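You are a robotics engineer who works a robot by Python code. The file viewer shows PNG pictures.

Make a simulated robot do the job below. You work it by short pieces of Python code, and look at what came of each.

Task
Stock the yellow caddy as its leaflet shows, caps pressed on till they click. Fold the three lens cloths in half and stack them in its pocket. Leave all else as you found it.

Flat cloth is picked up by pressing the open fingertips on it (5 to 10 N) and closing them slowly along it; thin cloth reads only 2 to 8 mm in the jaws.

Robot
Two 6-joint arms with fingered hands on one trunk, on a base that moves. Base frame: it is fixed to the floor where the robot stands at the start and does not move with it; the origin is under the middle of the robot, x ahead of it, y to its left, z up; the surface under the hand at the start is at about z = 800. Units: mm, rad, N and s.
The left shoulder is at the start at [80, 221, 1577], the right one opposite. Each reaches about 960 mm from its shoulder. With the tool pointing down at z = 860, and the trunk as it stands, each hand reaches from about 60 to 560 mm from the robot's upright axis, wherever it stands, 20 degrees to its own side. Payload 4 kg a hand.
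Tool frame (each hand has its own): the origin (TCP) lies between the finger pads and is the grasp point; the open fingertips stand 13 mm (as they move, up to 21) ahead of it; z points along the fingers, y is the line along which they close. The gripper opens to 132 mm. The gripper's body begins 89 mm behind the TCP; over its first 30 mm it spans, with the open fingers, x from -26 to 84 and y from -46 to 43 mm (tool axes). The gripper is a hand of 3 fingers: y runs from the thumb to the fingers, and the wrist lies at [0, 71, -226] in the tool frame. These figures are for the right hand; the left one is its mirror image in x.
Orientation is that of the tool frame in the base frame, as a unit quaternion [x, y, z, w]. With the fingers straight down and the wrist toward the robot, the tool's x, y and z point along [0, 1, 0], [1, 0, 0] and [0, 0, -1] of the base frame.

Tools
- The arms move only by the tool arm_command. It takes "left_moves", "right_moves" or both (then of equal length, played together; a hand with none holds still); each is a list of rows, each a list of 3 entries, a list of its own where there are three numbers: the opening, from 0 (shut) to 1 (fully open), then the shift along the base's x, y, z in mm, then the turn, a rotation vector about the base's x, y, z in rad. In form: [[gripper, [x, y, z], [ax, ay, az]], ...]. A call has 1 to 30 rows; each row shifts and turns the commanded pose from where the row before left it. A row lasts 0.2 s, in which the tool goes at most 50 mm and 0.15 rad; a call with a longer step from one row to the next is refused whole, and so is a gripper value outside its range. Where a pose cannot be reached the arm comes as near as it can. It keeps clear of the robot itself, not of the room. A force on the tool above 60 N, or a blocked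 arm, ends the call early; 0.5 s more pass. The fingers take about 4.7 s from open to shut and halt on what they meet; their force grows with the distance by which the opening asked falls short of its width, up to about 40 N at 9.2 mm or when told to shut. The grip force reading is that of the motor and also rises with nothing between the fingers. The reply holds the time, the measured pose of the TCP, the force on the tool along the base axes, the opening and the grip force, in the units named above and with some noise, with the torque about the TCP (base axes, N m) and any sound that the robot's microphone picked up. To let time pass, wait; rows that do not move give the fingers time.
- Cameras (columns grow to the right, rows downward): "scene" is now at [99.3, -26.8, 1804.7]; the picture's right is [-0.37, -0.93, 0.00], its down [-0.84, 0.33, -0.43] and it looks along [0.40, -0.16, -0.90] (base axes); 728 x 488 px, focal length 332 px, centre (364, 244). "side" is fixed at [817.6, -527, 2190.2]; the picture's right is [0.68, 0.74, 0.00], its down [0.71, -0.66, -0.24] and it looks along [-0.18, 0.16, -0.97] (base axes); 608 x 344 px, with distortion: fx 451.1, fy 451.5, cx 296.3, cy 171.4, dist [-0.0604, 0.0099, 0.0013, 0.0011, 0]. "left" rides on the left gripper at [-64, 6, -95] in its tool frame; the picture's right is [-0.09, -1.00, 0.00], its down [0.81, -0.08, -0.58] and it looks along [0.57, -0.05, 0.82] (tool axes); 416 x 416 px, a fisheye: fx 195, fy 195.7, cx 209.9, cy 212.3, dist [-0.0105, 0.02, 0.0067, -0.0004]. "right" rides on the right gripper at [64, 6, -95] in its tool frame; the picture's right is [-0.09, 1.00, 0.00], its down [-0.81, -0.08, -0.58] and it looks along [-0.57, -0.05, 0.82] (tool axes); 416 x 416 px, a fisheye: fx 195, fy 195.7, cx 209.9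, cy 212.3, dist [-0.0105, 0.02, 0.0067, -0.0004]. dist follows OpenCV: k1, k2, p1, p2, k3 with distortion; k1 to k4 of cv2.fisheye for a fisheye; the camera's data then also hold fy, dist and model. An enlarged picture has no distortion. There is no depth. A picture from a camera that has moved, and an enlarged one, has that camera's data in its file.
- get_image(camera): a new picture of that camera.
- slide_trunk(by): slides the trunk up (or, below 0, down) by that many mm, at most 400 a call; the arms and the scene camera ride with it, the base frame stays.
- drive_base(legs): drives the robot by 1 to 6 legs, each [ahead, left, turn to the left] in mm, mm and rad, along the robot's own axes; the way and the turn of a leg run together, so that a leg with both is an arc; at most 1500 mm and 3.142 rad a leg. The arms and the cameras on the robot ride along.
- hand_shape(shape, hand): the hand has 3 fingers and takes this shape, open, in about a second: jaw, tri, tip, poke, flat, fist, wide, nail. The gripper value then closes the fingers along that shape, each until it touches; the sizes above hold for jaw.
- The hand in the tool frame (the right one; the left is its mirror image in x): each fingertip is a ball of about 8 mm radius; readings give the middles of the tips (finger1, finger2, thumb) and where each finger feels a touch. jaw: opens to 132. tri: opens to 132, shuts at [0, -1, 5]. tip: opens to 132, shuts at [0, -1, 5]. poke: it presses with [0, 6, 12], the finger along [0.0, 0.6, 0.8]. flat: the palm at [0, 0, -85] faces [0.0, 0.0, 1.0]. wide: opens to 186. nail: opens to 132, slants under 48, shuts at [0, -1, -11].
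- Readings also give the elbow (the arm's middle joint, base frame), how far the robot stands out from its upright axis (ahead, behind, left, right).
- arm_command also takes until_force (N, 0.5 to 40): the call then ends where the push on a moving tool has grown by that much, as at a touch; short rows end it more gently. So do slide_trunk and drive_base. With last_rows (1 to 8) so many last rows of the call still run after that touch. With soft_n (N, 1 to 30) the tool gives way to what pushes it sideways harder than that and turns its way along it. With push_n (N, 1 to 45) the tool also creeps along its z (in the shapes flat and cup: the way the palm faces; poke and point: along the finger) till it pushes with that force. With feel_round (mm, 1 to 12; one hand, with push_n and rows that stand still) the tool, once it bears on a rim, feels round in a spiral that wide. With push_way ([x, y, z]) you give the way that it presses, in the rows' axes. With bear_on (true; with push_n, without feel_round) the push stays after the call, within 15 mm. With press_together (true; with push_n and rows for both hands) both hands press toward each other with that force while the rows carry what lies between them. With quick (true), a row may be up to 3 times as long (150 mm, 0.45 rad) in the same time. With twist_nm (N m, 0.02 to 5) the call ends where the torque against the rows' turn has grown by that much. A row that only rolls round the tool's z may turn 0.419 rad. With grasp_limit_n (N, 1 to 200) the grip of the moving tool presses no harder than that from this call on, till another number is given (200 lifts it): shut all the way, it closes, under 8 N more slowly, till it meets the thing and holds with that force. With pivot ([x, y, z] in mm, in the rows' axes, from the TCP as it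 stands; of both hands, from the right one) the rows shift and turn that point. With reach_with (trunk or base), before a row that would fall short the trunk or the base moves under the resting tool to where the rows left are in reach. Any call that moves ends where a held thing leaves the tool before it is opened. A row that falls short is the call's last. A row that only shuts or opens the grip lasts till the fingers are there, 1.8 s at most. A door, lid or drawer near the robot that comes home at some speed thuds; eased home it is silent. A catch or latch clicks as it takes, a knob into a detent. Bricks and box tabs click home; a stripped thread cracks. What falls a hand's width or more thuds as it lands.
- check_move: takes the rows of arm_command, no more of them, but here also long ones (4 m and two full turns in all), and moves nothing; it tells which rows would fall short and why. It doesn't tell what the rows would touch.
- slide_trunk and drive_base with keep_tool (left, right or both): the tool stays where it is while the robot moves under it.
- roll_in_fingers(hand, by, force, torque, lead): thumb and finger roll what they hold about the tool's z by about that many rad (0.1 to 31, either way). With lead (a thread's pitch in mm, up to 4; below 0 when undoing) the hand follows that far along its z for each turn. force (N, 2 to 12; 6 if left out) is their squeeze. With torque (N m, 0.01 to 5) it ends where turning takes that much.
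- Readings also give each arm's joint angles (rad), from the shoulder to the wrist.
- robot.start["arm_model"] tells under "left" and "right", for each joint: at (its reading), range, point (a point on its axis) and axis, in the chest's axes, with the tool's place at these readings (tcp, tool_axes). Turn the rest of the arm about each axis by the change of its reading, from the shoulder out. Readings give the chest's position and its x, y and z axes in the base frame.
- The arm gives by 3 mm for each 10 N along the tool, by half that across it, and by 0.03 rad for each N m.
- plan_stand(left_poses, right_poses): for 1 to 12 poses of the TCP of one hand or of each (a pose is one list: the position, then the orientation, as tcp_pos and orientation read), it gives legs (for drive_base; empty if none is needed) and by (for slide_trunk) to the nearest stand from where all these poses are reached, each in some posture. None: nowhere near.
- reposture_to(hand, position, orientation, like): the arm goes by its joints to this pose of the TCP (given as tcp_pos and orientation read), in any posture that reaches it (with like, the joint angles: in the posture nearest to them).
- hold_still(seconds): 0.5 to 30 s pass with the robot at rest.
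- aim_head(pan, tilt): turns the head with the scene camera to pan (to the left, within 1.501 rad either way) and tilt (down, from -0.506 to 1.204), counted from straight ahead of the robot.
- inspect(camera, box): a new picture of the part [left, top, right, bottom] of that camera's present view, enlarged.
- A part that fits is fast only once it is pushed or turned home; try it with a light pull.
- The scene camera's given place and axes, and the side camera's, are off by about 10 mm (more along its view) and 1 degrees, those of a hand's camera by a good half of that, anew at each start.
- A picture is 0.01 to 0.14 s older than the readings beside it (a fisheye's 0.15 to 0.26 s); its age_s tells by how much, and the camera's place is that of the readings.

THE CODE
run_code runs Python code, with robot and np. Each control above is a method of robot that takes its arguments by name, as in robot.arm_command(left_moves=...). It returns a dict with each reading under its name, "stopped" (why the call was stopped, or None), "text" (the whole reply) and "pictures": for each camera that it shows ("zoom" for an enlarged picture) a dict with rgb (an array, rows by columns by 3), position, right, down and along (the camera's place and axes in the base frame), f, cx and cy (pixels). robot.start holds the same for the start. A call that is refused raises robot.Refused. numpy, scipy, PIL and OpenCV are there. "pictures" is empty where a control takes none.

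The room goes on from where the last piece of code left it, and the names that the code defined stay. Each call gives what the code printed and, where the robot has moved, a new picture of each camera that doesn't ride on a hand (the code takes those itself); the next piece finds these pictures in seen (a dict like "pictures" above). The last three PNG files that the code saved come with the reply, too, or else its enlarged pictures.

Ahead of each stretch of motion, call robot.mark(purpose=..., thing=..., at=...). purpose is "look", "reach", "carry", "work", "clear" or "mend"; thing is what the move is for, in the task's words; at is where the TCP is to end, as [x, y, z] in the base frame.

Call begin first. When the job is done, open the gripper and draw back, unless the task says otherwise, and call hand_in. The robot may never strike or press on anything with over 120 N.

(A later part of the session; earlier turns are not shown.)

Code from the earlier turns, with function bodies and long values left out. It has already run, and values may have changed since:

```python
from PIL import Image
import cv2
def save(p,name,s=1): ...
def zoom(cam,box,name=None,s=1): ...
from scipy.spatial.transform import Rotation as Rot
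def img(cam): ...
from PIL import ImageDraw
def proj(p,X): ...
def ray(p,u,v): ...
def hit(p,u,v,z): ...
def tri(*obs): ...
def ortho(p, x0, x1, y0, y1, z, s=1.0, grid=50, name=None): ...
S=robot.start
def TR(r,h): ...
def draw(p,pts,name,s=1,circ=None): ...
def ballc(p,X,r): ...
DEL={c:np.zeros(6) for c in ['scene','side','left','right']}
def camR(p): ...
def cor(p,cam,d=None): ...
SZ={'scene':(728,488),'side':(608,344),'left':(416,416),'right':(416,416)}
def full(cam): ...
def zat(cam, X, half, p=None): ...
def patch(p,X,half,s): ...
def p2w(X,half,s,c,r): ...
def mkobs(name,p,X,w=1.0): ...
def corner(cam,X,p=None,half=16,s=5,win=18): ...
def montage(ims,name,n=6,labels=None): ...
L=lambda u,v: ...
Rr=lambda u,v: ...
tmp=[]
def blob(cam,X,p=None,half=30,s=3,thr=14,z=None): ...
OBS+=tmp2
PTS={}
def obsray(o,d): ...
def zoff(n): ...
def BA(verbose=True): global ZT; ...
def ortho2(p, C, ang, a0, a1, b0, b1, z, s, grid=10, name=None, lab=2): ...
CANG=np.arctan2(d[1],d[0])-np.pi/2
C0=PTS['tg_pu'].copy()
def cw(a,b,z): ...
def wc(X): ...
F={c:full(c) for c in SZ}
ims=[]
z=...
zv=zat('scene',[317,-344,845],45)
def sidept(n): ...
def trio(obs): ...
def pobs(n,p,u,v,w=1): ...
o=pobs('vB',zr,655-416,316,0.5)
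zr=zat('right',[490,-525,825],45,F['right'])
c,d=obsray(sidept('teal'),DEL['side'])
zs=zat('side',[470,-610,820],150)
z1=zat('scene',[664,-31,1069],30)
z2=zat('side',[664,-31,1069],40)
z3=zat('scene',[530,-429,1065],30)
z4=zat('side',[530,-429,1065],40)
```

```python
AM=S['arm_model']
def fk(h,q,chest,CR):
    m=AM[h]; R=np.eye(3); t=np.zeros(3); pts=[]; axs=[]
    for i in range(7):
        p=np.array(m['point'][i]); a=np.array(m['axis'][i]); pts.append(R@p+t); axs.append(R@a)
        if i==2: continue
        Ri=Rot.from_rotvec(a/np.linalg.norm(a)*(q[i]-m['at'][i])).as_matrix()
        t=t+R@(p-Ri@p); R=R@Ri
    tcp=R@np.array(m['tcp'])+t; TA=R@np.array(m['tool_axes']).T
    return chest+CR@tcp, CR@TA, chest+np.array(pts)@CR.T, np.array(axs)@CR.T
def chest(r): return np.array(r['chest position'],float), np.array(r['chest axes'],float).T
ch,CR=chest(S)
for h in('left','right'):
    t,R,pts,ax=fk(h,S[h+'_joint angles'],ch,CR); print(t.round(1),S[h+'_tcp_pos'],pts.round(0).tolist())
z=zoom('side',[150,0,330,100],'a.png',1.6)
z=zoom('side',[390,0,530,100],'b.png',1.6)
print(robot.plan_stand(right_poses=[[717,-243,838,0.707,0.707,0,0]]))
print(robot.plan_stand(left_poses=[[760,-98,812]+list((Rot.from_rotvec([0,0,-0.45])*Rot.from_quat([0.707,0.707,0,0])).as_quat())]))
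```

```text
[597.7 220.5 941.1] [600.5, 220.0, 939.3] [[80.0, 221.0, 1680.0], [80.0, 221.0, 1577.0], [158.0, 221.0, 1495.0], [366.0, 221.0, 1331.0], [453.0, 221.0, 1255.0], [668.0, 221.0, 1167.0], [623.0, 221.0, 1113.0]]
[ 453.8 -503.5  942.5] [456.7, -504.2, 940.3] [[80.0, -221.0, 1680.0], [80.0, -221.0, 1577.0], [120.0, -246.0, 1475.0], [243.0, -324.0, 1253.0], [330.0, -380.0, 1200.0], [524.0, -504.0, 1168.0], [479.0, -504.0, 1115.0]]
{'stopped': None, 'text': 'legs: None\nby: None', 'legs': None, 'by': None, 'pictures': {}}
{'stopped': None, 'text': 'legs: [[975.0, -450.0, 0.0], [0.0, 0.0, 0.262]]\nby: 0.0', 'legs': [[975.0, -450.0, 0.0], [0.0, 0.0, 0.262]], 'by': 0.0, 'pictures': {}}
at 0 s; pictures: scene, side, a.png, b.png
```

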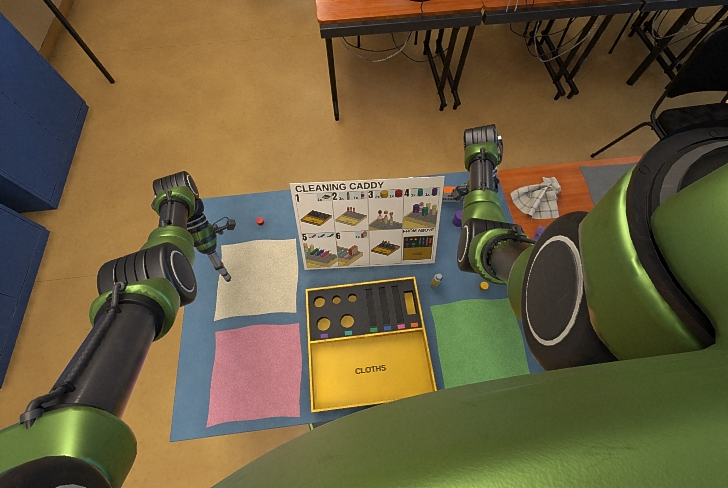

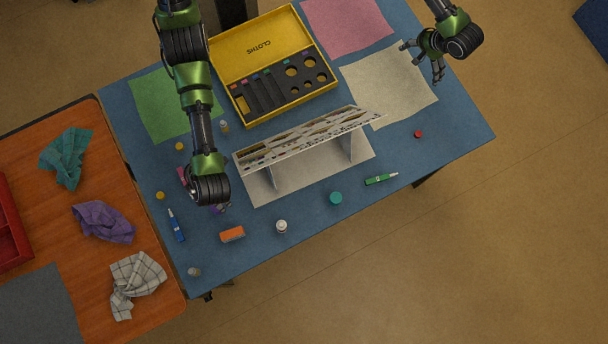

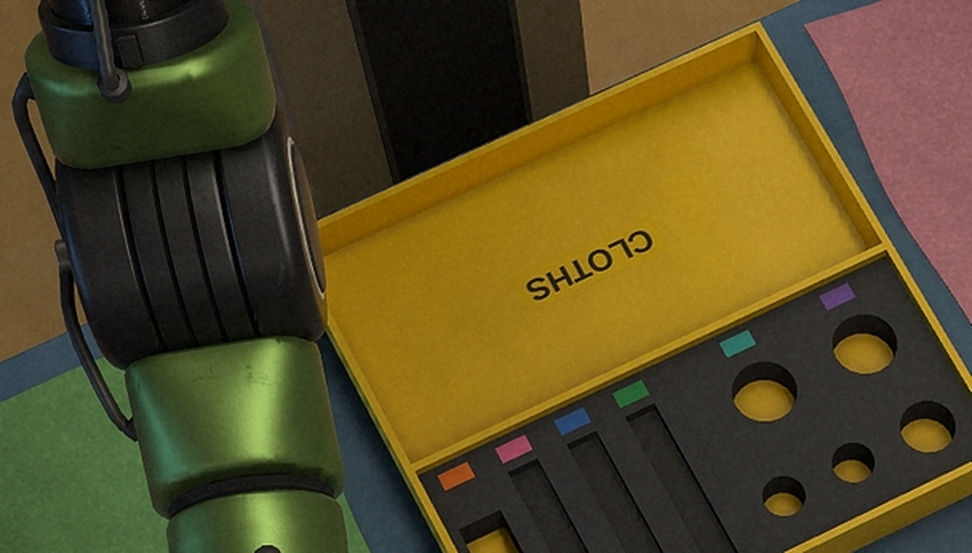

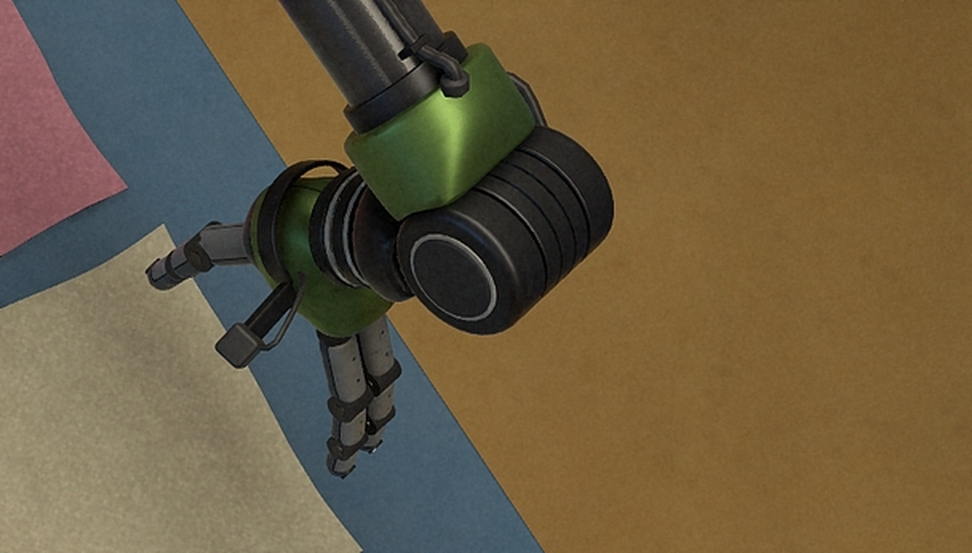

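```python
z=cor(zoom('side',[150,0,330,100]),'side')
for nm,(u,v) in dict(l=(362,50),r=(517,50),c=(582,50),l2=(392,170),r2=(530,120)).items():
    d=ray(z,u/1.6,v/1.6); p=z['position']; print(nm,[ (round(x), round(p[1]+d[1]*(x-p[0])/d[0]), round(p[2]+d[2]*(x-p[0])/d[0])) for x in (-120,-90,-60,-30,0)])
F={c:full(c) for c in SZ}
for o in tmp:
    if o['n'] in('t1','t2','t4','l1'):
        c,d=obsray(o,DEL[o['cam']]); print(o['n'],(c+d*(800-c[2])/d[2]).round(0))
print('leaflet bottom',hit(F['scene'],609/2,539/2,802).round(0),hit(F['scene'],871/2,528/2,802).round(0))
# size of the wrist parts
z=cor(zoom('side',[390,0,530,100]),'side'); dist=np.linalg.norm(np.array([668,221,1167])-z['position']); print('mm/px',dist/z['f']/1.6)
t,R,pts,ax=fk('left',S['left_joint angles'],ch,CR)
draw(z,list(pts)+[pts[3:7]]+[np.array([pts[6],t+R@[0,0,-89],t])]+[ballc(z,pts[5],65),ballc(z,pts[5]+(pts[4]-pts[5])*.35,55),ballc(z,pts[5]+(pts[4]-pts[5])*.6,36)],'a.png',1.6)
z=cor(zoom('scene',[0,150,260,400]),'scene')
draw(z,list(pts)+[pts[1:7]]+[np.array([pts[6],t+R@[0,0,-89],t])]+[ballc(z,pts[5],65),ballc(z,pts[5]+(pts[4]-pts[5])*.35,55),ballc(z,pts[5]+(pts[4]-pts[5])*.6,36),ballc(z,pts[3],80)],'b.png',1.6);
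```

```text
l [(-120, -37, 706), (-90, -53, 753), (-60, -69, 801), (-30, -84, 849), (0, -100, 896)]
r [(-120, 91, 580), (-90, 71, 632), (-60, 51, 683), (-30, 32, 735), (0, 12, 787)]
c [(-120, 151, 521), (-90, 130, 574), (-60, 108, 628), (-30, 86, 681), (0, 65, 735)]
l2 [(-120, -39, 556), (-90, -54, 608), (-60, -70, 661), (-30, -85, 713), (0, -101, 765)]
r2 [(-120, 92, 486), (-90, 73, 540), (-60, 53, 595), (-30, 33, 650), (0, 13, 704)]
t4 [194. 495. 800.]
l1 [703. -44. 800.]
t1 [928. 297. 800.]
t2 [ 642. -765.  800.]
t1 [929. 298. 800.]
leaflet bottom [523.  18. 802.] [ 381. -383.  802.]
mm/px 0.5294450762235431
at 0 s; pictures: a.png, b.png
```

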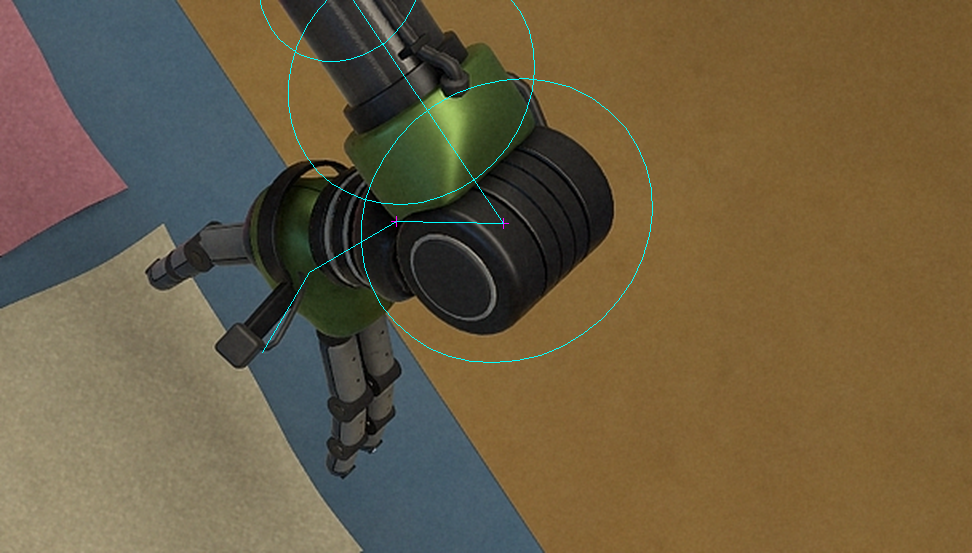

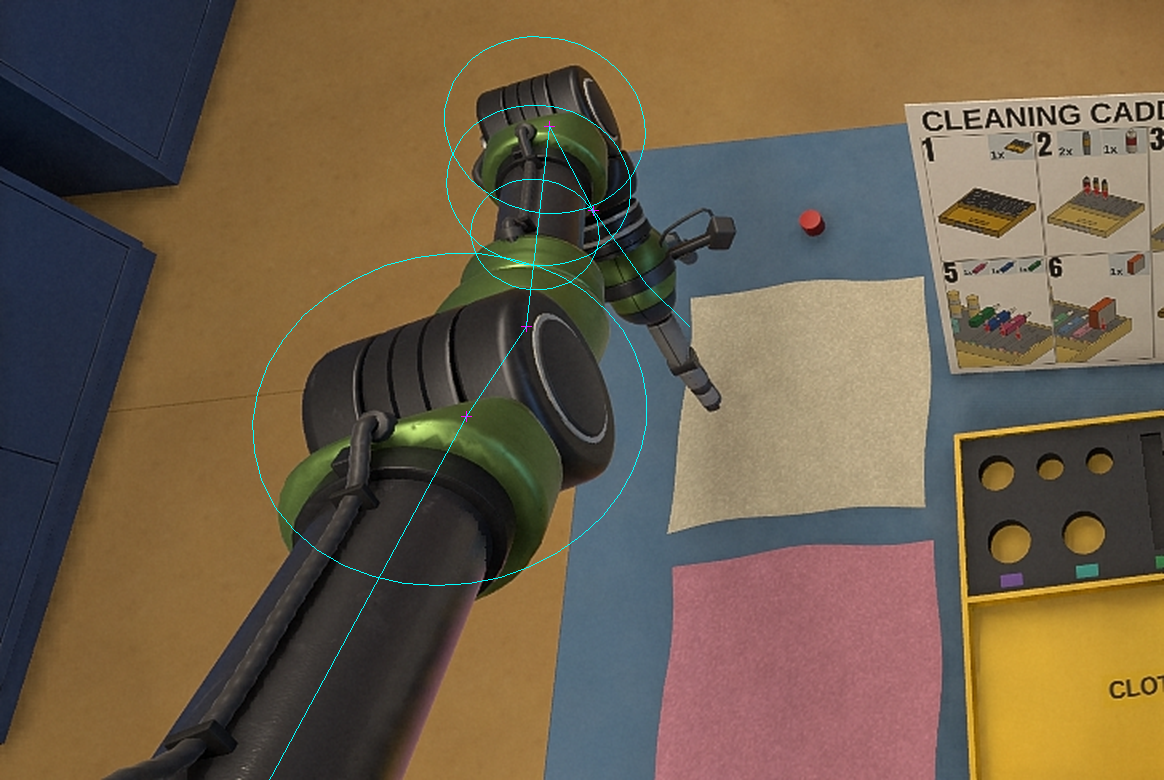

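```python
R0=np.array([[0,1,0],[1,0,0],[0,0,-1.]])
def Rz(a): return Rot.from_rotvec([0,0,a]).as_matrix()
def ori(yaw,tx=0,ty=0):
    # yaw: direction of the tool's y (thumb->fingers); tx, ty: leans about the tool's own x, y
    return Rz(yaw)@R0@Rot.from_rotvec([tx,ty,0]).as_matrix()
def rodr(a,t):
    K=np.array([[0,-a[2],a[1]],[a[2],0,-a[0]],[-a[1],a[0],0]]); return np.eye(3)+np.sin(t)*K+(1-np.cos(t))*K@K
MM={h:dict(P=np.array(AM[h]['point']),A=np.array([np.array(a)/max(np.linalg.norm(a),1e-9) for a in AM[h]['axis']]),at=np.array(AM[h]['at']),rg=np.array(AM[h]['range']),tcp=np.array(AM[h]['tcp']),TA=np.array(AM[h]['tool_axes']).T) for h in AM}
def fk(h,q,c,CR):
    m=MM[h]; R=np.eye(3); t=np.zeros(3); pts=np.zeros((7,3)); axs=np.zeros((7,3))
    for i in range(7):
        p=m['P'][i]; pts[i]=R@p+t; axs[i]=R@m['A'][i]
        if i==2: continue
        Ri=rodr(m['A'][i],q[i]-m['at'][i]); t=t+R@(p-Ri@p); R=R@Ri
    return c+CR@(R@m['tcp']+t), CR@R@m['TA'], c+pts@CR.T, axs@CR.T
JI=[0,1,3,4,5,6]
def ik(h,X,R,c,CR,q0,n=40):
    q=np.array(q0,float); rg=MM[h]['rg']
    for it in range(n):
        t,Rt,pts,ax=fk(h,q,c,CR); E=R@Rt.T; ev=Rot.from_matrix(E).as_rotvec()
        e=np.concatenate([X-t,200*ev])
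        if np.linalg.norm(e)<0.3: return q,True
        J=np.vstack([np.cross(ax[JI],t-pts[JI]).T,200*ax[JI].T])
        dq=J.T@np.linalg.solve(J@J.T+25*np.eye(6),e); m=np.abs(dq).max()
        q[JI]+=dq*min(1,0.4/m); q=np.clip(q,rg[:,0],rg[:,1])
    return q,False
LA=np.array([523,17,800.]); LB=np.array([384,-382,800.]); LC=np.array([662,-31,1067.])
LU=(LB-LA); LW=np.linalg.norm(LU); LU/=LW; LV=(LC-LA)-((LC-LA)@LU)*LU; LH=np.linalg.norm(LV); LV/=LH; LN=np.cross(LU,LV)
def dleaf(Pt):
    d=Pt-LA; u=d@LU; v=d@LV; n=d@LN
    return np.sqrt((u-np.clip(u,0,LW))**2+(v-np.clip(v,0,LH))**2+n**2)-3
def spheres(h,t,R,pts,ax,op=60):
    W=pts[5]; f=(pts[4]-W); f/=np.linalg.norm(f); sg=1 if h=='right' else -1
    s=[(W+ax[5]*18,44),(W-ax[5]*18,44),(W+f*55,48),(W+f*85,40),(W+f*115,33),(W+f*145,33),(W+f*175,34),(W+f*210,50),(W+f*255,60),(pts[3],75),(pts[6],40)]
    for p,r in [((0,20,-145),42),((0,0,-110),46),((64*sg,6,-100),22),((40*sg,6,-110),18),((0,op/2+12,-50),24),((0,-op/2-12,-50),18),((0,op/2+8,-5),20),((0,-op/2-8,-5),12)]: s.append((t+R@np.array(p,float),r))
    return np.array([a for a,_ in s]),np.array([b for _,b in s])
def clear(h,q,c,CR,op=60):
    Pt,r=spheres(h,*fk(h,q,c,CR),op); d=dleaf(Pt)-r; return d.min(),int(d.argmin())
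def stand(x,y,hd,zc): return np.array([x,y,zc])+Rz(hd)@[5,-1.2,0], Rz(hd)@CR
def seed(h,X,yaw,c,hd):
    sg=1 if h=='left' else -1; sh=c+Rz(hd)@[75,221*sg,0]; b=np.arctan2(X[1]-sh[1],X[0]-sh[0]); rel=(yaw-b+np.pi)%(2*np.pi)-np.pi
    return np.array([sg*(b-hd),0.6,0,0.8,-sg*0.6*np.sin(rel),-1.6,-sg*rel*0.9])
# sign check of the seeds on the start pose
for h in('left','right'):
    t,R=TR(S,h)
    for yaw in(-1,0,1):
        q,ok=ik(h,t,ori(yaw),ch,CR,S[h+'_joint angles']); print(h,yaw,ok,q.round(2),seed(h,t,yaw,ch,0).round(2),clear(h,q,ch,CR))
```

```text
left -1 True [-0.11  0.59  0.    0.73 -0.54 -1.78 -0.88] [ 0.    0.6   0.    0.8   0.51 -1.6   0.9 ] (np.float64(152.75728544233664), 0)
left 0 True [-0.    0.82  0.    0.31  0.   -1.82  0.  ] [ 0.   0.6  0.   0.8  0.  -1.6  0. ] (np.float64(155.7729834928783), 13)
left 1 True [ 0.1   0.59  0.    0.74  0.54 -1.77  0.88] [ 0.   0.6  0.   0.8 -0.5 -1.6 -0.9] (np.float64(178.9873328669724), 16)
right -1 False [ 0.69  0.48  0.    0.92  0.22 -2.01  0.35] [ 0.64  0.6   0.    0.8  -0.21 -1.6  -0.32] (np.float64(28.875043991089697), 13)
right 0 True [ 0.56  0.45  0.    0.97 -0.39 -2.   -0.62] [ 0.64  0.6   0.    0.8   0.36 -1.6   0.58] (np.float64(19.81844057762138), 13)
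right 1 True [ 0.49  0.26  0.    1.26 -0.7  -1.58 -1.48] [ 0.64  0.6   0.    0.8   0.6  -1.6   1.48] (np.float64(25.071345903714636), 15)
at 0 s; pictures: none, as the robot has not moved
```

```python
def seed(h,X,yaw,c,hd):
    sg=1 if h=='left' else -1; sh=c+Rz(hd)@[75,221*sg,0]; b=np.arctan2(X[1]-sh[1],X[0]-sh[0]); rel=(yaw-b+np.pi)%(2*np.pi)-np.pi
    return np.array([sg*(b-hd),0.6,0,0.8,sg*0.6*np.sin(rel),-1.6,sg*rel*0.9])
def solve(h,X,yaw,st,tx=0,ty=0,op=60,mg=0.03):
    c,CRr=stand(*st); X=np.array(X,float)
    R=ori(yaw,tx,ty); W=X+R@[0,71,-226]; sg=1 if h=='left' else -1
    if np.linalg.norm(W-(c+CRr@[75,221*sg,0]))>716: return None
    q,ok=ik(h,X,R,c,CRr,seed(h,X,yaw,c,st[2]),25); rg=MM[h]['rg']
    if not ok or np.min((q-rg[:,0])[JI])<mg or np.min((rg[:,1]-q)[JI])<mg: return None
    return q,clear(h,q,c,CRr,op)
def table(h,X,st,yaws=np.arange(-180,180,20),zs=(1576,1525,1475,1425,1375,1325),**k):
    print(h,X,st); print('     '+''.join('%5d'%y for y in yaws))
    for zc in zs:
        row=[solve(h,X,np.radians(y),(*st,zc),**k) for y in yaws]
        print(zc,''.join('    .' if r is None else '%5d'%r[1][0] for r in row))
import time; t0=time.time()
table('right',[317,-344,870],(0,0,0))
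table('right',[593,-700,870],(0,0,0))
table('right',[667,-421,855],(0,0,0))
table('right',cw(103.4,-92.4,875).round(),(0,0,0))
table('right',cw(103.4,7.8,860).round(),(0,0,0))
table('left',cw(103.4,7.8,875).round(),(0,0,0))
table('left',[745,105,812],(0,0,0))
table('right',[717,-243,835],(0,0,0))
table('right',[717,-243,835],(0,0,0.5))
table('right',[717,-243,835],(0,-200,0.4))
table('left',[717,-243,835],(0,0,-0.8))
print(time.time()-t0)
```

```text
right [317, -344, 870] (0, 0, 0)
      -180 -160 -140 -120 -100  -80  -60  -40  -20    0   20   40   60   80  100  120  140  160
1576    56   61   70   69   67   65    .    .    .    .   53   62   73   84   73   63   56   54
1525    56   61   70   69   67    .    .    .    .    .    .   62   73   84   73   63   56   54
1475    56   61   70   69    .    .    .    .    .    .    .    .   73   84   73   63   56   54
1425    56   61   70   69    .    .    .    .    .    .    .    .   73   84   73   63   56   54
1375    56   61   70    .    .    .    .    .    .    .    .    .    .   84   73   63   56   54
1325    56   61   70    .    .    .    .    .    .    .    .    .    .   84   73   63   56    .
right [593, -700, 870] (0, 0, 0)
      -180 -160 -140 -120 -100  -80  -60  -40  -20    0   20   40   60   80  100  120  140  160
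1576     .    .    .    .    .    .    .    .    .    .    .    .    .    .    .    .    .    .
1525     .    .    .    .    .    .    .    .    .    .    .    .    .    .    .    .    .    .
1475     .    .    .    .    .    .    .    .    .    .    .    .    .    .    .    .    .    .
1425     .    .    .    .    .    .    .    .    .    .    .    .    .    .    .  106    .    .
1375   135    .    .    .    .    .    .    .    .    .    .    .    .    .   78   91    .  121
1325   120  134    .    .    .    .    .    .    .    .    .    .    .   59   67   80    .  107
right [667, -421, 855] (0, 0, 0)
      -180 -160 -140 -120 -100  -80  -60  -40  -20    0   20   40   60   80  100  120  140  160
1576     .    .    .    .    .    .    .    .    .    .    .    .    .    .    .    .    .    .
1525   -13    .    .    .    .    .    .    .    .    .    .    .    .    .    .    .  -12    .
1475   -26  -16   -3    .    .    .    .    .    .    .    .    .    .    .   -1  -15  -25    .
1425   -34  -26  -20   -3    .    .    .    .    .    .    .    .    .   -1  -18  -26  -33    .
1375   -38  -36  -29  -24  -12    .    .    .    .    .    .    .  -10  -22  -27  -37  -37    .
1325   -37  -41  -29  -26  -35  -21    .    .    .    .    .  -20  -33  -25  -30  -40  -36    .
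right [369. -90. 875.] (0, 0, 0)
      -180 -160 -140 -120 -100  -80  -60  -40  -20    0   20   40   60   80  100  120  140  160
1576    88    .  103  101   99   95   86   81   78    .    .    .    .  114  103   95   89   86
1525    88    .  103  101   99   95   87   81    .    .    .    .    .    .  103   95   89   86
1475    88    .  103  101   99   95   86    .    .    .    .    .    .    .  104   94   89   86
1425    88    .  103  102   99   95   86    .    .    .    .    .    .    .    .   94   89   86
1375    88    .  103  101   99   95    .    .    .    .    .    .    .    .    .   94   89   86
1325    88    .  103  101   99    .    .    .    .    .    .    .    .    .    .    .   89   86
right [396.   7. 860.] (0, 0, 0)
      -180 -160 -140 -120 -100  -80  -60  -40  -20    0   20   40   60   80  100  120  140  160
1576    87   92    .  100   98   94   85   79   77   79   84   93  104  113  102   93   87   85
1525    87   92    .  100   98   94   85   79   77    .    .    .    .    .  102   93   87   85
1475    87   92    .  100   98   94   85   79    .    .    .    .    .    .    .   93   87   85
1425    87   92    .  100   98   94   85    .    .    .    .    .    .    .    .   93   87   85
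1375    87   92    .  100   98   94   85    .    .    .    .    .    .    .    .    .   87   85
1325    87   92    .  100   98   94    .    .    .    .    .    .    .    .    .    .   87   85
left [396.   7. 875.] (0, 0, 0)
      -180 -160 -140 -120 -100  -80  -60  -40  -20    0   20   40   60   80  100  120  140  160
1576    94   99  108  119  112  101   92    .    .   86   92  100  105  107  109  100   94   92
1525    94  100  108  119  112    .    .    .    .    .    .  100  105  107  109  100   94   92
1475    94   99  108  119    .    .    .    .    .    .    .  100  105  107  109  100    .   92
1425    94   99  108  119    .    .    .    .    .    .    .    .  105  107  109  100    .   92
1375    94   99  108    .    .    .    .    .    .    .    .    .  105  107  109  100    .   92
1325    94   99  108    .    .    .    .    .    .    .    .    .    .  107  109  100    .   92
left [745, 105, 812] (0, 0, 0)
      -180 -160 -140 -120 -100  -80  -60  -40  -20    0   20   40   60   80  100  120  140  160
1576     .    .    .    .    .    .    .    .    .    .    .    .    .    .    .    .    .    .
1525     .    .    .    .    .    .    .    .    .    .    .    .    .    .    .    .    .    .
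1475     .    .    .    .    .    .    .    .    .    .    .    .    .    .    .    .    .    .
1425     .    .    .    .    .    .    .    .    .    .    .    .    .    .    .    .    .    .
1375    68   48   35    .    .    .    .    .    .    .    .    .    .    .    .  136  119   93
1325    68   48   35   34    .    .    .    .    .    .    .    .    .    .  136  136  118   93
right [717, -243, 835] (0, 0, 0)
      -180 -160 -140 -120 -100  -80  -60  -40  -20    0   20   40   60   80  100  120  140  160
1576     .    .    .    .    .    .    .    .    .    .    .    .    .    .    .    .    .    .
1525     .    .    .    .    .    .    .    .    .    .    .    .    .    .    .    .    .    .
1475     .  -31    .    .    .    .    .    .    .    .    .    .    .    .    .    .  -35  -41
1425     .  -37  -36  -15    .    .    .    .    .    .    .    .    .    .    .  -31  -46  -50
1375     .  -35  -36  -33  -20    .    .    .    .    .    .    .    .    .  -32  -36  -43  -46
1325     .  -42  -29  -28  -34  -21    .    .    .    .    .    .    .  -30  -29  -42  -38  -42
right [717, -243, 835] (0, 0, 0.5)
      -180 -160 -140 -120 -100  -80  -60  -40  -20    0   20   40   60   80  100  120  140  160
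1576   -30  -22    .    .    .    .    .    .    .    .    .    .    .    .    .    .  -28  -31
1525   -43  -34  -23   -4    .    .    .    .    .    .    .    .    .    .  -15  -30  -41  -43
1475   -49  -38  -39  -23   -8    7    .    .    .    .    .    .    5  -15  -32  -35  -48  -49
1425   -45  -35  -37  -33  -25  -21  -13   -5    .    .   -1  -10  -26  -34  -34  -35  -44  -48
1375   -40  -40  -30  -28  -34  -29    .    .    .    .    .    .  -32  -25  -28  -42  -39  -43
1325   -39  -37  -35  -32  -29    .    .    .    .    .    .    .    .  -35  -33  -35  -40  -38
right [717, -243, 835] (0, -200, 0.4)
      -180 -160 -140 -120 -100  -80  -60  -40  -20    0   20   40   60   80  100  120  140  160
1576     .    .    .    .    .    .    .    .    .    .    .    .    .    .    .    .    .    .
1525   -35  -27  -18    1    .    .    .    .    .    .    .    .    .    .    .    .  -29  -36
1475   -41  -36  -30  -22  -10    9    .    .    .    .    .    .    .    .   -8  -28  -37  -43
1425   -38  -42  -28  -27  -33  -26  -20    .    .    .    .    .    .  -12  -28  -39  -37  -41
1375   -41    .  -35  -32  -29  -33  -44  -45    .    .    .    .    .  -35  -31  -33  -42  -38
1325   -37    .  -29  -28  -37  -51  -44    .    .    .    .    .    .    .  -32  -35  -35  -39
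left [717, -243, 835] (0, 0, -0.8)
      -180 -160 -140 -120 -100  -80  -60  -40  -20    0   20   40   60   80  100  120  140  160
1576     .    .    .    .    .    .    .    .    .    .    .    .    .    .    .    .    .    .
1525     .    .    .    .    .    .    .    .    .    .    .    .    .    .    .  -23  -33  -34
1475   -44  -31    .    .    .    .    .    .    .    .    .    .    .   -3  -26  -34  -46  -47
1425   -46  -35  -32   -8    .    .    .    .    .    .    .    .   -9  -27  -39  -35    .  -49
1375   -42  -38  -33  -34  -16    .    .    .    .    .    .  -16  -29  -33  -32  -38    .  -45
1325   -37  -40  -30  -25  -33    .    .    .    .    .  -32  -31  -30  -25  -31  -39    .  -40
1.7145371437072754
at 0 s; pictures: none, as the robot has not moved
```

```python
TANG=np.arctan2(-765-297,642-928)+np.pi/2; print(np.degrees(TANG)); T0=np.array([194,495.])
def tw(a,b): return T0+Rz(TANG)[:2,:2]@[a,b]
def wt(X): return Rz(-TANG)[:2,:2]@(np.asarray(X)[:2]-T0)
print({n:wt(X).round() for n,X in dict(robot=(0,0),teal=(717,-243),pen=(760,-98),rb=(667,-421),vB=(593,-700),rc=(745,105),LC=LC,LD=(530,-428)).items()})
def colgap(x,y,hd):
    return min(-wt(np.array([x,y])+Rz(hd)[:2,:2]@[-50,s*100])[0] for s in(-1,1))
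print(colgap(0,0,0))
rng=np.random.default_rng(0)
def search(h,X,yawr,txr,tyr,N=2500,op=60,fixst=None,ext=712):
    lo=np.array([-120,-690,-0.9,1300,yawr[0],txr[0],tyr[0]]); hi=np.array([0,-410,0.9,1580,yawr[1],txr[1],tyr[1]])
    def ev(v):
        x,y=tw(v[0],v[1]) if fixst is None else fixst[:2]; hd=v[2]+TANG if fixst is None else fixst[2]
        if colgap(x,y,hd)<35: return -999,None
        r=solve(h,X,v[4],(x,y,hd,v[3]),v[5],v[6],op)
        if r is None or r[0][3]<0.40: return -999,None
        return r[1][0],(np.round([x,y,hd,v[3]],2),np.degrees(v[4:]).round(),r[0].round(2),r[1][1])
    pop=[(ev(v),v) for v in lo+(hi-lo)*rng.random((N,7))]; pop.sort(key=lambda a:-a[0][0]); out=[]
    for (b,inf),v in pop[:3]:
        for it in range(500):
            w=np.clip(v+(hi-lo)*rng.normal(size=7)*0.05*(1-it/550),lo,hi); e,i2=ev(w)
            if e>b: b,inf,v=e,i2,w
        print(h,X,round(b),inf)
search('right',[717,-243,842],(-3.1,3.1),(-.5,.5),(-.5,.5))
search('left',[717,-243,842],(-3.1,3.1),(-.5,.5),(-.5,.5))
search('right',[667,-421,855],(-3.1,3.1),(-.01,.01),(-.01,.01))
search('left',[760,-98,812],(-.46,-.44),(-.05,.05),(-.7,.7))
search('left',[760,-98,812],(2.68,2.7),(-.05,.05),(-.7,.7))
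search('right',[760,-98,812],(-.46,-.44),(-.05,.05),(-.7,.7))
```

```text
-15.07235766576803
{'robot': array([ -59., -528.]), 'teal': array([ 697., -577.]), 'pen': array([ 701., -425.]), 'rb': array([ 695., -761.]), 'vB': array([  696., -1050.]), 'rc': array([ 633., -233.]), 'LC': array([ 589., -386.]), 'LD': array([ 564., -804.])}
80.882942159211
right [717, -243, 842] 30 (array([-2.95000e+01, -1.81100e+01,  6.40000e-01,  1.48344e+03]), array([-21., -10.,  -3.]), array([ 0.79,  0.76,  0.  ,  0.43,  0.05, -1.71,  0.22]), 5)
right [717, -243, 842] 28 (array([3.41100e+01, 6.44300e+01, 2.60000e-01, 1.47264e+03]), array([ 21., -14.,  11.]), array([ 0.52,  0.78,  0.  ,  0.43, -0.13, -1.67, -0.68]), 5)
right [717, -243, 842] 31 (array([5.35000e+00, 9.09400e+01, 5.80000e-01, 1.49373e+03]), array([114., -26.,  -0.]), array([ 0.98,  0.75,  0.  ,  0.41, -0.2 , -0.99, -2.29]), 5)
left [717, -243, 842] 25 (array([-2.40600e+01, -4.79800e+01, -1.02000e+00,  1.47838e+03]), array([-25., -11.,   3.]), array([ 0.55,  0.76,  0.  ,  0.46, -0.04, -1.72,  0.05]), 5)
left [717, -243, 842] 19 (array([-2.42600e+01,  5.49500e+01, -1.16000e+00,  1.45744e+03]), array([-178.,  -24.,    5.]), array([ 0.66,  0.79,  0.  ,  0.45, -0.09, -0.96, -2.53]), 4)
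left [717, -243, 842] 27 (array([-2.93300e+01, -1.35070e+02, -8.70000e-01,  1.47483e+03]), array([ 89., -21.,   8.]), array([ 0.53,  0.76,  0.  ,  0.45,  0.38, -1.25,  1.83]), 5)
right [667, -421, 855] 41 (array([-5.65200e+01, -1.35220e+02,  5.80000e-01,  1.48456e+03]), array([-76.,  -0.,  -0.]), array([ 0.95,  0.77,  0.  ,  0.42,  0.55, -1.63,  0.87]), 5)
right [667, -421, 855] 42 (array([-1.89200e+01, -1.32670e+02,  2.60000e-01,  1.51594e+03]), array([-93.,  -0.,   0.]), array([ 0.55,  0.72,  0.  ,  0.43,  0.68, -1.38,  1.12]), 4)
right [667, -421, 855] 36 (array([-2.3030e+01, -7.2900e+01,  3.6000e-01,  1.4694e+03]), array([-80.,   0.,  -0.]), array([ 0.77,  0.79,  0.  ,  0.43,  0.57, -1.65,  0.91]), 5)
left [760, -98, 812] -999 None
left [760, -98, 812] -999 None
left [760, -98, 812] -999 None
left [760, -98, 812] 71 (array([ 1.037e+01,  1.964e+01, -4.500e-01,  1.300e+03]), array([154.,  -2.,  40.]), array([ 0.24,  0.66,  0.  ,  0.91,  0.81, -1.07,  2.94]), 3)
left [760, -98, 812] 71 (array([ 4.789e+01, -9.650e+00, -1.500e-01,  1.300e+03]), array([154.,  -2.,  40.]), array([-0.07,  0.75,  0.  ,  0.74,  0.84, -1.01,  2.88]), 3)
left [760, -98, 812] 71 (array([ 2.491e+01,  1.540e+00, -1.300e-01,  1.300e+03]), array([154.,   1.,  40.]), array([-0.1 ,  0.9 ,  0.  ,  0.45,  0.95, -0.88,  2.72]), 3)
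right [760, -98, 812] -28 (array([-4.4290e+01,  2.1710e+01,  6.4000e-01,  1.3446e+03]), array([-26.,  -1.,  35.]), array([ 0.85,  0.85,  0.  ,  0.44,  0.66, -1.89,  0.03]), 6)
right [760, -98, 812] -23 (array([3.49000e+00, 8.05300e+01, 5.60000e-01, 1.38801e+03]), array([-26.,   0.,  19.]), array([ 0.77,  0.84,  0.  ,  0.43,  0.43, -1.9 ,  0.12]), 7)
right [760, -98, 812] -29 (array([-7.38000e+00, -3.84200e+01,  3.70000e-01,  1.36512e+03]), array([-25.,  -3.,  32.]), array([ 0.4 ,  0.8 ,  0.  ,  0.52,  0.69, -1.78,  0.19]), 7)
at 0 s; pictures: none, as the robot has not moved
```

```python
def colgap(x,y,hd):
    return min(-wt(np.array([x,y])+Rz(hd)[:2,:2]@[-72,s*120])[0] for s in(-1,1))
def best(h,X,st,yaws,txs=(0,),tys=(0,),zs=range(1400,1581,10),op=60,qmin=0.42):
    b=(-999,)
    for zc in zs:
        for y in yaws:
            for tx in txs:
                for ty in tys:
                    r=solve(h,X,np.radians(y),(*st,zc),np.radians(tx),np.radians(ty),op)
                    if r is not None and r[0][3]>=qmin and r[1][0]>b[0]: b=(round(r[1][0]),zc,y,tx,ty,r[0].round(2).tolist())
    return b
for a,b,hd in [(-59,-528,0.45),(-59,-600,0.45),(-59,-650,0.45),(-40,-620,0.3),(-30,-620,0.2),(-75,-620,0.6),(-20,-620,0.1)]:
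    x,y=tw(a,b); st=(x,y,hd); print('stand',np.round(st,2),'gap',round(colgap(*st)))
    print('  rb',best('right',[667,-421,855],st,range(-120,-40,15)))
    print('  teal0',best('right',[717,-243,845],st,range(-105,60,15)))
    print('  teal',best('right',[717,-243,845],st,range(-105,60,15),txs=(-10,-17)))
    print('  vB',best('right',[593,-700,870],st,range(-150,60,30),zs=range(1400,1581,20)))
```

```text
stand [-0.27  0.51  0.45] gap 35
  rb (32, 1500, -105, 0, 0, [1.05, 0.74, 0.0, 0.44, 0.66, -1.47, 1.07])
  teal0 (25, 1480, -75, 0, 0, [0.7, 0.74, 0.0, 0.47, 0.59, -1.59, 0.95])
  teal (34, 1500, -45, -10, 0, [0.63, 0.73, 0.0, 0.45, 0.29, -1.62, 0.56])
  vB (-999,)
stand [-18.99 -69.02   0.45] gap 35
  rb (37, 1480, -75, 0, 0, [0.9, 0.76, 0.0, 0.45, 0.51, -1.69, 0.8])
  teal0 (28, 1500, -90, 0, 0, [0.59, 0.72, 0.0, 0.44, 0.71, -1.34, 1.19])
  teal (30, 1480, 30, -10, 0, [0.44, 0.77, 0.0, 0.43, -0.25, -1.67, -0.48])
  vB (130, 1420, -150, 0, 0, [1.37, 0.83, 0.0, 0.56, 0.71, -1.35, 1.55])
stand [ -32.   -117.3     0.45] gap 35
  rb (40, 1490, -75, 0, 0, [0.81, 0.75, 0.0, 0.45, 0.55, -1.64, 0.86])
  teal0 (23, 1460, -75, 0, 0, [0.5, 0.77, 0.0, 0.46, 0.66, -1.51, 1.12])
  teal (26, 1510, -105, -10, 0, [0.43, 0.72, 0.0, 0.43, 0.58, -1.07, 1.59])
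  vB (159, 1480, -150, 0, 0, [1.3, 0.77, 0.0, 0.48, 0.74, -1.21, 1.51])
stand [ -5.85 -93.27   0.3 ] gap 37
  rb (41, 1490, -75, 0, 0, [0.66, 0.75, 0.0, 0.44, 0.55, -1.64, 0.86])
  teal0 (23, 1460, -75, 0, 0, [0.35, 0.78, 0.0, 0.46, 0.66, -1.51, 1.12])
  teal (25, 1500, -105, -17, 0, [0.24, 0.74, 0.0, 0.43, 0.43, -1.08, 1.71])
  vB (159, 1480, -150, 0, 0, [1.15, 0.78, 0.0, 0.47, 0.74, -1.2, 1.5])
stand [  3.81 -95.87   0.2 ] gap 41
  rb (36, 1530, -105, 0, 0, [0.55, 0.67, 0.0, 0.46, 0.73, -1.29, 1.21])
  teal0 (20, 1500, -105, 0, 0, [0.23, 0.71, 0.0, 0.45, 0.77, -1.11, 1.47])
  teal (26, 1460, -60, -10, 0, [0.16, 0.8, 0.0, 0.44, 0.46, -1.51, 1.0])
  vB (161, 1480, -150, 0, 0, [1.02, 0.74, 0.0, 0.55, 0.73, -1.21, 1.55])
stand [-39.64 -84.17   0.6 ] gap 31
  rb (34, 1520, -105, 0, 0, [1.09, 0.69, 0.0, 0.45, 0.69, -1.39, 1.12])
  teal0 (27, 1500, -90, 0, 0, [0.76, 0.72, 0.0, 0.44, 0.71, -1.36, 1.18])
  teal (31, 1480, -30, -10, 0, [0.66, 0.76, 0.0, 0.45, 0.23, -1.69, 0.43])
  vB (123, 1400, -150, 0, 0, [1.53, 0.85, 0.0, 0.59, 0.71, -1.39, 1.57])
stand [ 13.46 -98.47   0.1 ] gap 45
  rb (38, 1500, -90, 0, 0, [0.42, 0.74, 0.0, 0.44, 0.66, -1.46, 1.08])
  teal0 (13, 1480, -105, 0, 0, [0.1, 0.71, 0.0, 0.51, 0.75, -1.14, 1.54])
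  teal (21, 1440, -60, -10, 0, [0.03, 0.83, 0.0, 0.45, 0.47, -1.53, 1.03])
  vB (166, 1480, -150, 0, 0, [0.9, 0.72, 0.0, 0.58, 0.73, -1.2, 1.59])
at 0 s; pictures: none, as the robot has not moved
```

```python
SR=(-14,-82,0.38); print(colgap(*SR))
Y=np.arange(-150,50,15)
for X in [cw(103.4,-92.4,875),cw(103.4,-44.3,875),cw(103.4,7.8,865),cw(36,-70,845),[255,-487,815],[338,-632,815],[593,-700,870]]:
    table('right',np.round(X),SR,yaws=Y,zs=(1580,1540,1500,1460,1420))
table('right',cw(103.4,-92.4,875).round(),(0,0,0),yaws=Y,zs=(1576,))
table('right',cw(103.4,-44.3,875).round(),(0,0,0),yaws=Y,zs=(1576,))
table('right',cw(103.4,-92.4,940).round(),(0,0,0),yaws=Y,zs=(1576,))
table('right',[317,-344,940],(0,0,0),yaws=Y,zs=(1576,))
table('right',[317,-344,870],(0,0,0),yaws=Y,zs=(1576,))
```

```text
36.463191474112364
right [369. -90. 875.] (-14, -82, 0.38)
      -150 -135 -120 -105  -90  -75  -60  -45  -30  -15    0   15   30   45
1580    98  105  101   99  101   93   86   82   79   78    .    .    .    .
1540    98  105  101   99  101   93   86   82   79    .    .    .    .    .
1500    98  105  101   99  101   93   86   82    .    .    .    .    .    .
1460    98  105  101   99  101   93   86   82    .    .    .    .    .    .
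1420     .  105  101   99  101   93   86    .    .    .    .    .    .    .
right [382. -44. 875.] (-14, -82, 0.38)
      -150 -135 -120 -105  -90  -75  -60  -45  -30  -15    0   15   30   45
1580   100    .  104  102  103   95   89   84   81   81   83    .    .    .
1540   100    .  104  102  103   95   89   84   81   81    .    .    .    .
1500   100    .  104  102  103   95   89   84   82    .    .    .    .    .
1460   101    .  104  102  103   95   89   84    .    .    .    .    .    .
1420   100    .  104  102  103   95   89   84    .    .    .    .    .    .
right [396.   7. 865.] (-14, -82, 0.38)
      -150 -135 -120 -105  -90  -75  -60  -45  -30  -15    0   15   30   45
1580    99    .  102  100  101   94   87   82   80   79   81   85   91    .
1540    99    .  102  100  101   94   87   82   80   79   81    .    .    .
1500    99    .  102  100  101   94   87   82   80   79    .    .    .    .
1460    99    .  102  100  101   94   87   82   80    .    .    .    .    .
1420    99    .  102  100  101   94   87   83    .    .    .    .    .    .
right [310. -51. 845.] (-14, -82, 0.38)
      -150 -135 -120 -105  -90  -75  -60  -45  -30  -15    0   15   30   45
1580   146  153  147  145  146  142  135  129  127  126  128  132  138    .
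1540   146  153  147  145  146  142  135  129  127  126  128    .    .    .
1500   146  153  147  145  146  142  135  129  127  126    .    .    .    .
1460   146  153  147  145  146  142  135  129  127    .    .    .    .    .
1420   146    .  147  145  146  142  135  129  127    .    .    .    .    .
right [ 255 -487  815] (-14, -82, 0.38)
      -150 -135 -120 -105  -90  -75  -60  -45  -30  -15    0   15   30   45
1580   115  115  118  123  122  113  108  109  116  124  115  111  107  107
1540   115  115  118  123  122    .    .    .  116  124  114  111  107  107
1500   115  115  118    .    .    .    .    .    .  124  114  111  107  107
1460   115  115    .    .    .    .    .    .    .    .  114  110  107  107
1420   115    .    .    .    .    .    .    .    .    .    .  110  107  107
right [ 338 -632  815] (-14, -82, 0.38)
      -150 -135 -120 -105  -90  -75  -60  -45  -30  -15    0   15   30   45
1580   199  193  189    .    .    .    .    .    .    .  162  149  139  133
1540   200  193  189  188  190  196  182  171  164  163  158  146  139  133
1500   199  193  189  188  190    .    .    .  164  163  157  144  137  133
1460   199  193  189    .    .    .    .    .    .    .  155  143  135  133
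1420   200  193    .    .    .    .    .    .    .    .    .  142  134  131
right [ 593 -700  870] (-14, -82, 0.38)
      -150 -135 -120 -105  -90  -75  -60  -45  -30  -15    0   15   30   45
1580     .    .    .    .    .    .    .    .    .    .    .    .    .    .
1540     .    .    .    .    .    .    .    .    .    .    .    .    .    .
1500     .    .    .    .    .    .    .    .    .    .    .    .    .    .
1460   150    .    .    .    .    .    .    .    .    .    .    .    .    .
1420   130  140    .    .    .    .    .    .    .    .    .    .    .   67
right [369. -90. 875.] (0, 0, 0)
      -150 -135 -120 -105  -90  -75  -60  -45  -30  -15    0   15   30   45
1576    98  105  101   99  101   93   86   82   79   78    .    .    .    .
right [382. -44. 875.] (0, 0, 0)
      -150 -135 -120 -105  -90  -75  -60  -45  -30  -15    0   15   30   45
1576     .  108  104  102  103   95   89   84   81   81    .    .    .    .
right [369. -90. 940.] (0, 0, 0)
      -150 -135 -120 -105  -90  -75  -60  -45  -30  -15    0   15   30   45
1576     .  137  133  131  132  124  118  113    .    .    .    .    .    .
right [317, -344, 940] (0, 0, 0)
      -150 -135 -120 -105  -90  -75  -60  -45  -30  -15    0   15   30   45
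1576    99  106  103  100    .    .    .    .    .    .    .    .    .   98
right [317, -344, 870] (0, 0, 0)
      -150 -135 -120 -105  -90  -75  -60  -45  -30  -15    0   15   30   45
1576    65   73   69   67   68   62    .    .    .    .    .   52   57   65
at 0 s; pictures: none, as the robot has not moved
```

```python
from scipy.spatial.transform import Slerp
from scipy.ndimage import gaussian_filter1d
LAST=dict(S); GR={'left':1.0,'right':1.0}; BOFF=np.zeros(3)
def upd(r):
    LAST.update({k:v for k,v in r.items() if k!='pictures'}); return r
def pose(h): return TR(LAST,h)
def ypr(R):
    y=R[:,1]; yaw=np.arctan2(y[1],y[0]); v=Rot.from_matrix((Rz(yaw)@R0).T@R).as_rotvec(); return np.array([yaw,v[0],v[1]])
def dense(h,wps,sm=12.,start=None):
    # wps: (X, yaw_deg[, tx_deg, ty_deg]); corners are rounded, ends are kept
    t,R=start or pose(h); a=ypr(R); Ws=[np.r_[t,a]]
    for w in wps: Ws.append(np.r_[np.array(w[0],float),np.radians((list(w[1:])+[0,0])[:3])])
    Ws=np.array(Ws); Ws[0,3]+=2*np.pi*np.round((Ws[1,3]-Ws[0,3])/(2*np.pi))
    ln=lambda D: np.maximum(np.linalg.norm(D[:,:3],axis=1),np.linalg.norm(D[:,3:],axis=1)*300)+1e-3
    s=np.r_[0,np.cumsum(ln(np.diff(Ws,axis=0)))]; n=max(int(s[-1]),4); ss=np.linspace(0,s[-1],n+1)
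    D=np.stack([np.interp(ss,s,Ws[:,i]) for i in range(6)],1)
    if len(wps)>1 and sm>0:
        k=min(int(4*sm),n); E=np.vstack([2*D[0]-D[k:0:-1],D,2*D[-1]-D[-2:-k-2:-1]]); D=gaussian_filter1d(E,sm,axis=0,mode='nearest')[k:k+n+1]; D[0]=Ws[0]; D[-1]=Ws[-1]
    return D,np.r_[0,np.cumsum(ln(np.diff(D,axis=0)))],(t,R)
def prof(n):
    k=min(3,max(n//3,0)); v=np.array([min(1,(i+1)/(k+1),(n-i)/(k+1.5)) for i in range(n)]); return np.r_[0,np.cumsum(v)]/v.sum()
def nrows(L,v):
    n=1
    while np.diff(prof(n)).max()*L>v: n+=1
    return n
def mkrows(Ds,n,g):
    D,s,(t,R)=Ds; u=prof(n)*s[-1]; Q=np.stack([np.interp(u,s,D[:,i]) for i in range(6)],1); rows=[]; ps=[]
    for i in range(1,n+1):
        X=Q[i,:3]; Rn=ori(*Q[i,3:]); gi=g(i/n) if callable(g) else g
        rows.append([float(gi),(X-t).tolist(),Rot.from_matrix(Rn@R.T).as_rotvec().tolist()]); t,R=X,Rn; ps.append((X,Rn))
    return rows,ps
def dry(h,ps,op,dz=0,q=None,cc=None):
    c,CRr=cc or chest(LAST); c=c+[0,0,dz]; q=np.array(LAST[h+'_joint angles'] if q is None else q); out=[]
    for X,R in ps:
        q,ok=ik(h,X,R,c,CRr,q); Pt,r=spheres(h,*fk(h,q,c,CRr),op); d=dleaf(Pt-BOFF)-r; out.append((ok,d.min(),int(d.argmin()),q.copy()))
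    m=min(out,key=lambda o:o[1]); Qs=np.array([o[3] for o in out])
    print(h,'rows',len(ps),'unreached',[i for i,o in enumerate(out) if not o[0]],'clear',round(m[1]),'sph',m[2],'j6min',Qs[:,5].min().round(2),'j4min',Qs[:,3].min().round(2),'qend',q.round(2))
    return all(o[0] for o in out),m[1]
def brief(r,hs=('left','right')):
    if r.get('stopped'): print('STOPPED:',r['stopped'])
    for h in hs:
        t,R=TR(r,h); print(h,t.round(1),'ypr',np.degrees(ypr(R)).round(1),'F',r[h+'_ft_force'],'T',r[h+'_wrist_torque'],'w',r[h+'_grip_width'],'gf',r[h+'_grip_force'],'q',np.round(r[h+'_joint angles'],2).tolist())
    known=('time_s','left_','right_','trunk','robot x','stands','chest','head')
    ex=[l for l in r['text'].split('\n') if not l.startswith(known) or 'touch' in l or 'mean' in l]
    print('t',r['time_s'],'chest',r['chest position'],'base',r['robot x, y, heading'],ex)
def go(left=None,right=None,gl=None,gr=None,v=42,sm=12.,run=True,minclear=12,tail=0,**kw):
    W={h:w for h,w in(('left',left),('right',right)) if w is not None}; G={'left':gl,'right':gr}
    Ds={h:dense(h,W[h],sm) for h in W}; n=max(nrows(Ds[h][1][-1],v) for h in W); RW={}; good=True
    for h in W:
        g=GR[h] if G[h] is None else G[h]; RW[h],ps=mkrows(Ds[h],n,g); RW[h]+=[[RW[h][-1][0],[0,0,0],[0,0,0]]]*tail
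        ok,cl=dry(h,ps,max(LAST[h+'_grip_width'],RW[h][-1][0]*132)); good&=cl>minclear
    n+=tail
    if n<=30 and (not run or max(Ds[h][1][-1] for h in W)>60):
        c=robot.check_move(**{h+'_moves':RW[h] for h in W}); print('check:',c['text'][:400])
    if not run: return RW
    if not good: print('NOT RUN'); return None
    k=int(np.ceil(n/30)); m=int(np.ceil(n/k))
    for i in range(0,n,m):
        r=upd(robot.arm_command(**{h+'_moves':RW[h][i:i+m] for h in W},**kw))
        if r.get('stopped'): break
    for h in W: GR[h]=RW[h][-1][0]
    brief(r,list(W)); return r
VA=PTS['vA']
_=go(right=[([385,-475,960],-45,-14),([330,-400,955],-90,-5),([VA[0],VA[1],940],-105)],left=[([600,240,1010],45),([540,270,1100],110)],gr=0.42,gl=0.4,run=False)
```

```text
left rows 18 unreached [3, 4, 5, 6, 7, 8, 9, 10] clear 157 sph 13 j6min -2.01 j4min 0.34 qend [ 0.26  0.23  0.    1.76  0.73 -1.83  1.91]
right rows 18 unreached [0, 1, 2, 3, 4, 5, 6, 7, 8, 9, 10, 11, 12, 13] clear 20 sph 13 j6min -2.01 j4min 0.99 qend [ 0.72 -0.24  0.    1.81  0.65 -1.86  1.21]
check: left hand would fall short: row 4, 5, 6, 7, 8, 9, 10, 11, 12, 13, 14, 15, 16, 17 (row 4: joint 5 at its end (1 is at the shoulder); short by 7.0 mm and 0.07 rad; another posture of the arm reaches the last pose; with reach_with the robot looks for a place from which the rows are in reach)
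right hand would fall short: row 1, 2, 3, 4, 5, 6, 7, 8, 9, 10, 11, 12, 13, 14, 15, 16, 17 (row 1: joint 5 at
at 0 s; pictures: scene, side
```

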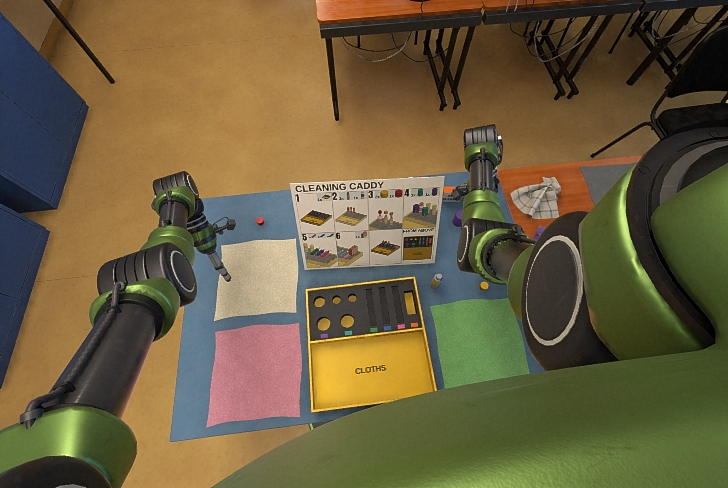

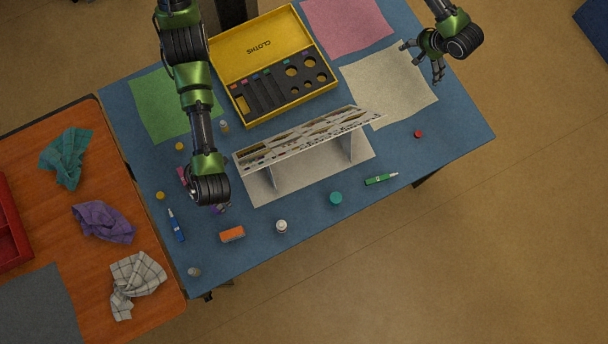

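```python
_=go(right=[([430,-495,942],-15,-14),([375,-460,950],-50,-22),([330,-395,950],-90,-10),([VA[0],VA[1],940],-105)],left=[([600,230,985],30,-18),([575,255,1050],75,-15),([540,270,1100],115)],gr=0.42,gl=0.4,run=False)
```

```text
left rows 19 unreached [] clear 157 sph 13 j6min -1.99 j4min 0.45 qend [ 0.26  0.22  0.    1.78  0.7  -1.79  1.98]
right rows 19 unreached [0, 1, 2] clear 22 sph 13 j6min -2.01 j4min 1.01 qend [ 0.72 -0.24  0.    1.81  0.65 -1.86  1.21]
check: every row is in reach
left fingertips at the last pose, as now bent (base frame): [[517.0, 343.0, 1097.0], [496.0, 332.0, 1097.0], [569.0, 202.0, 1098.0]]
right fingertips at the last pose, as now bent (base frame): [[308.0, -418.0, 936.0], [285.0, -412.0, 936.0], [335.0, -271.0, 937.0]]
at 0 s; pictures: scene, side
```

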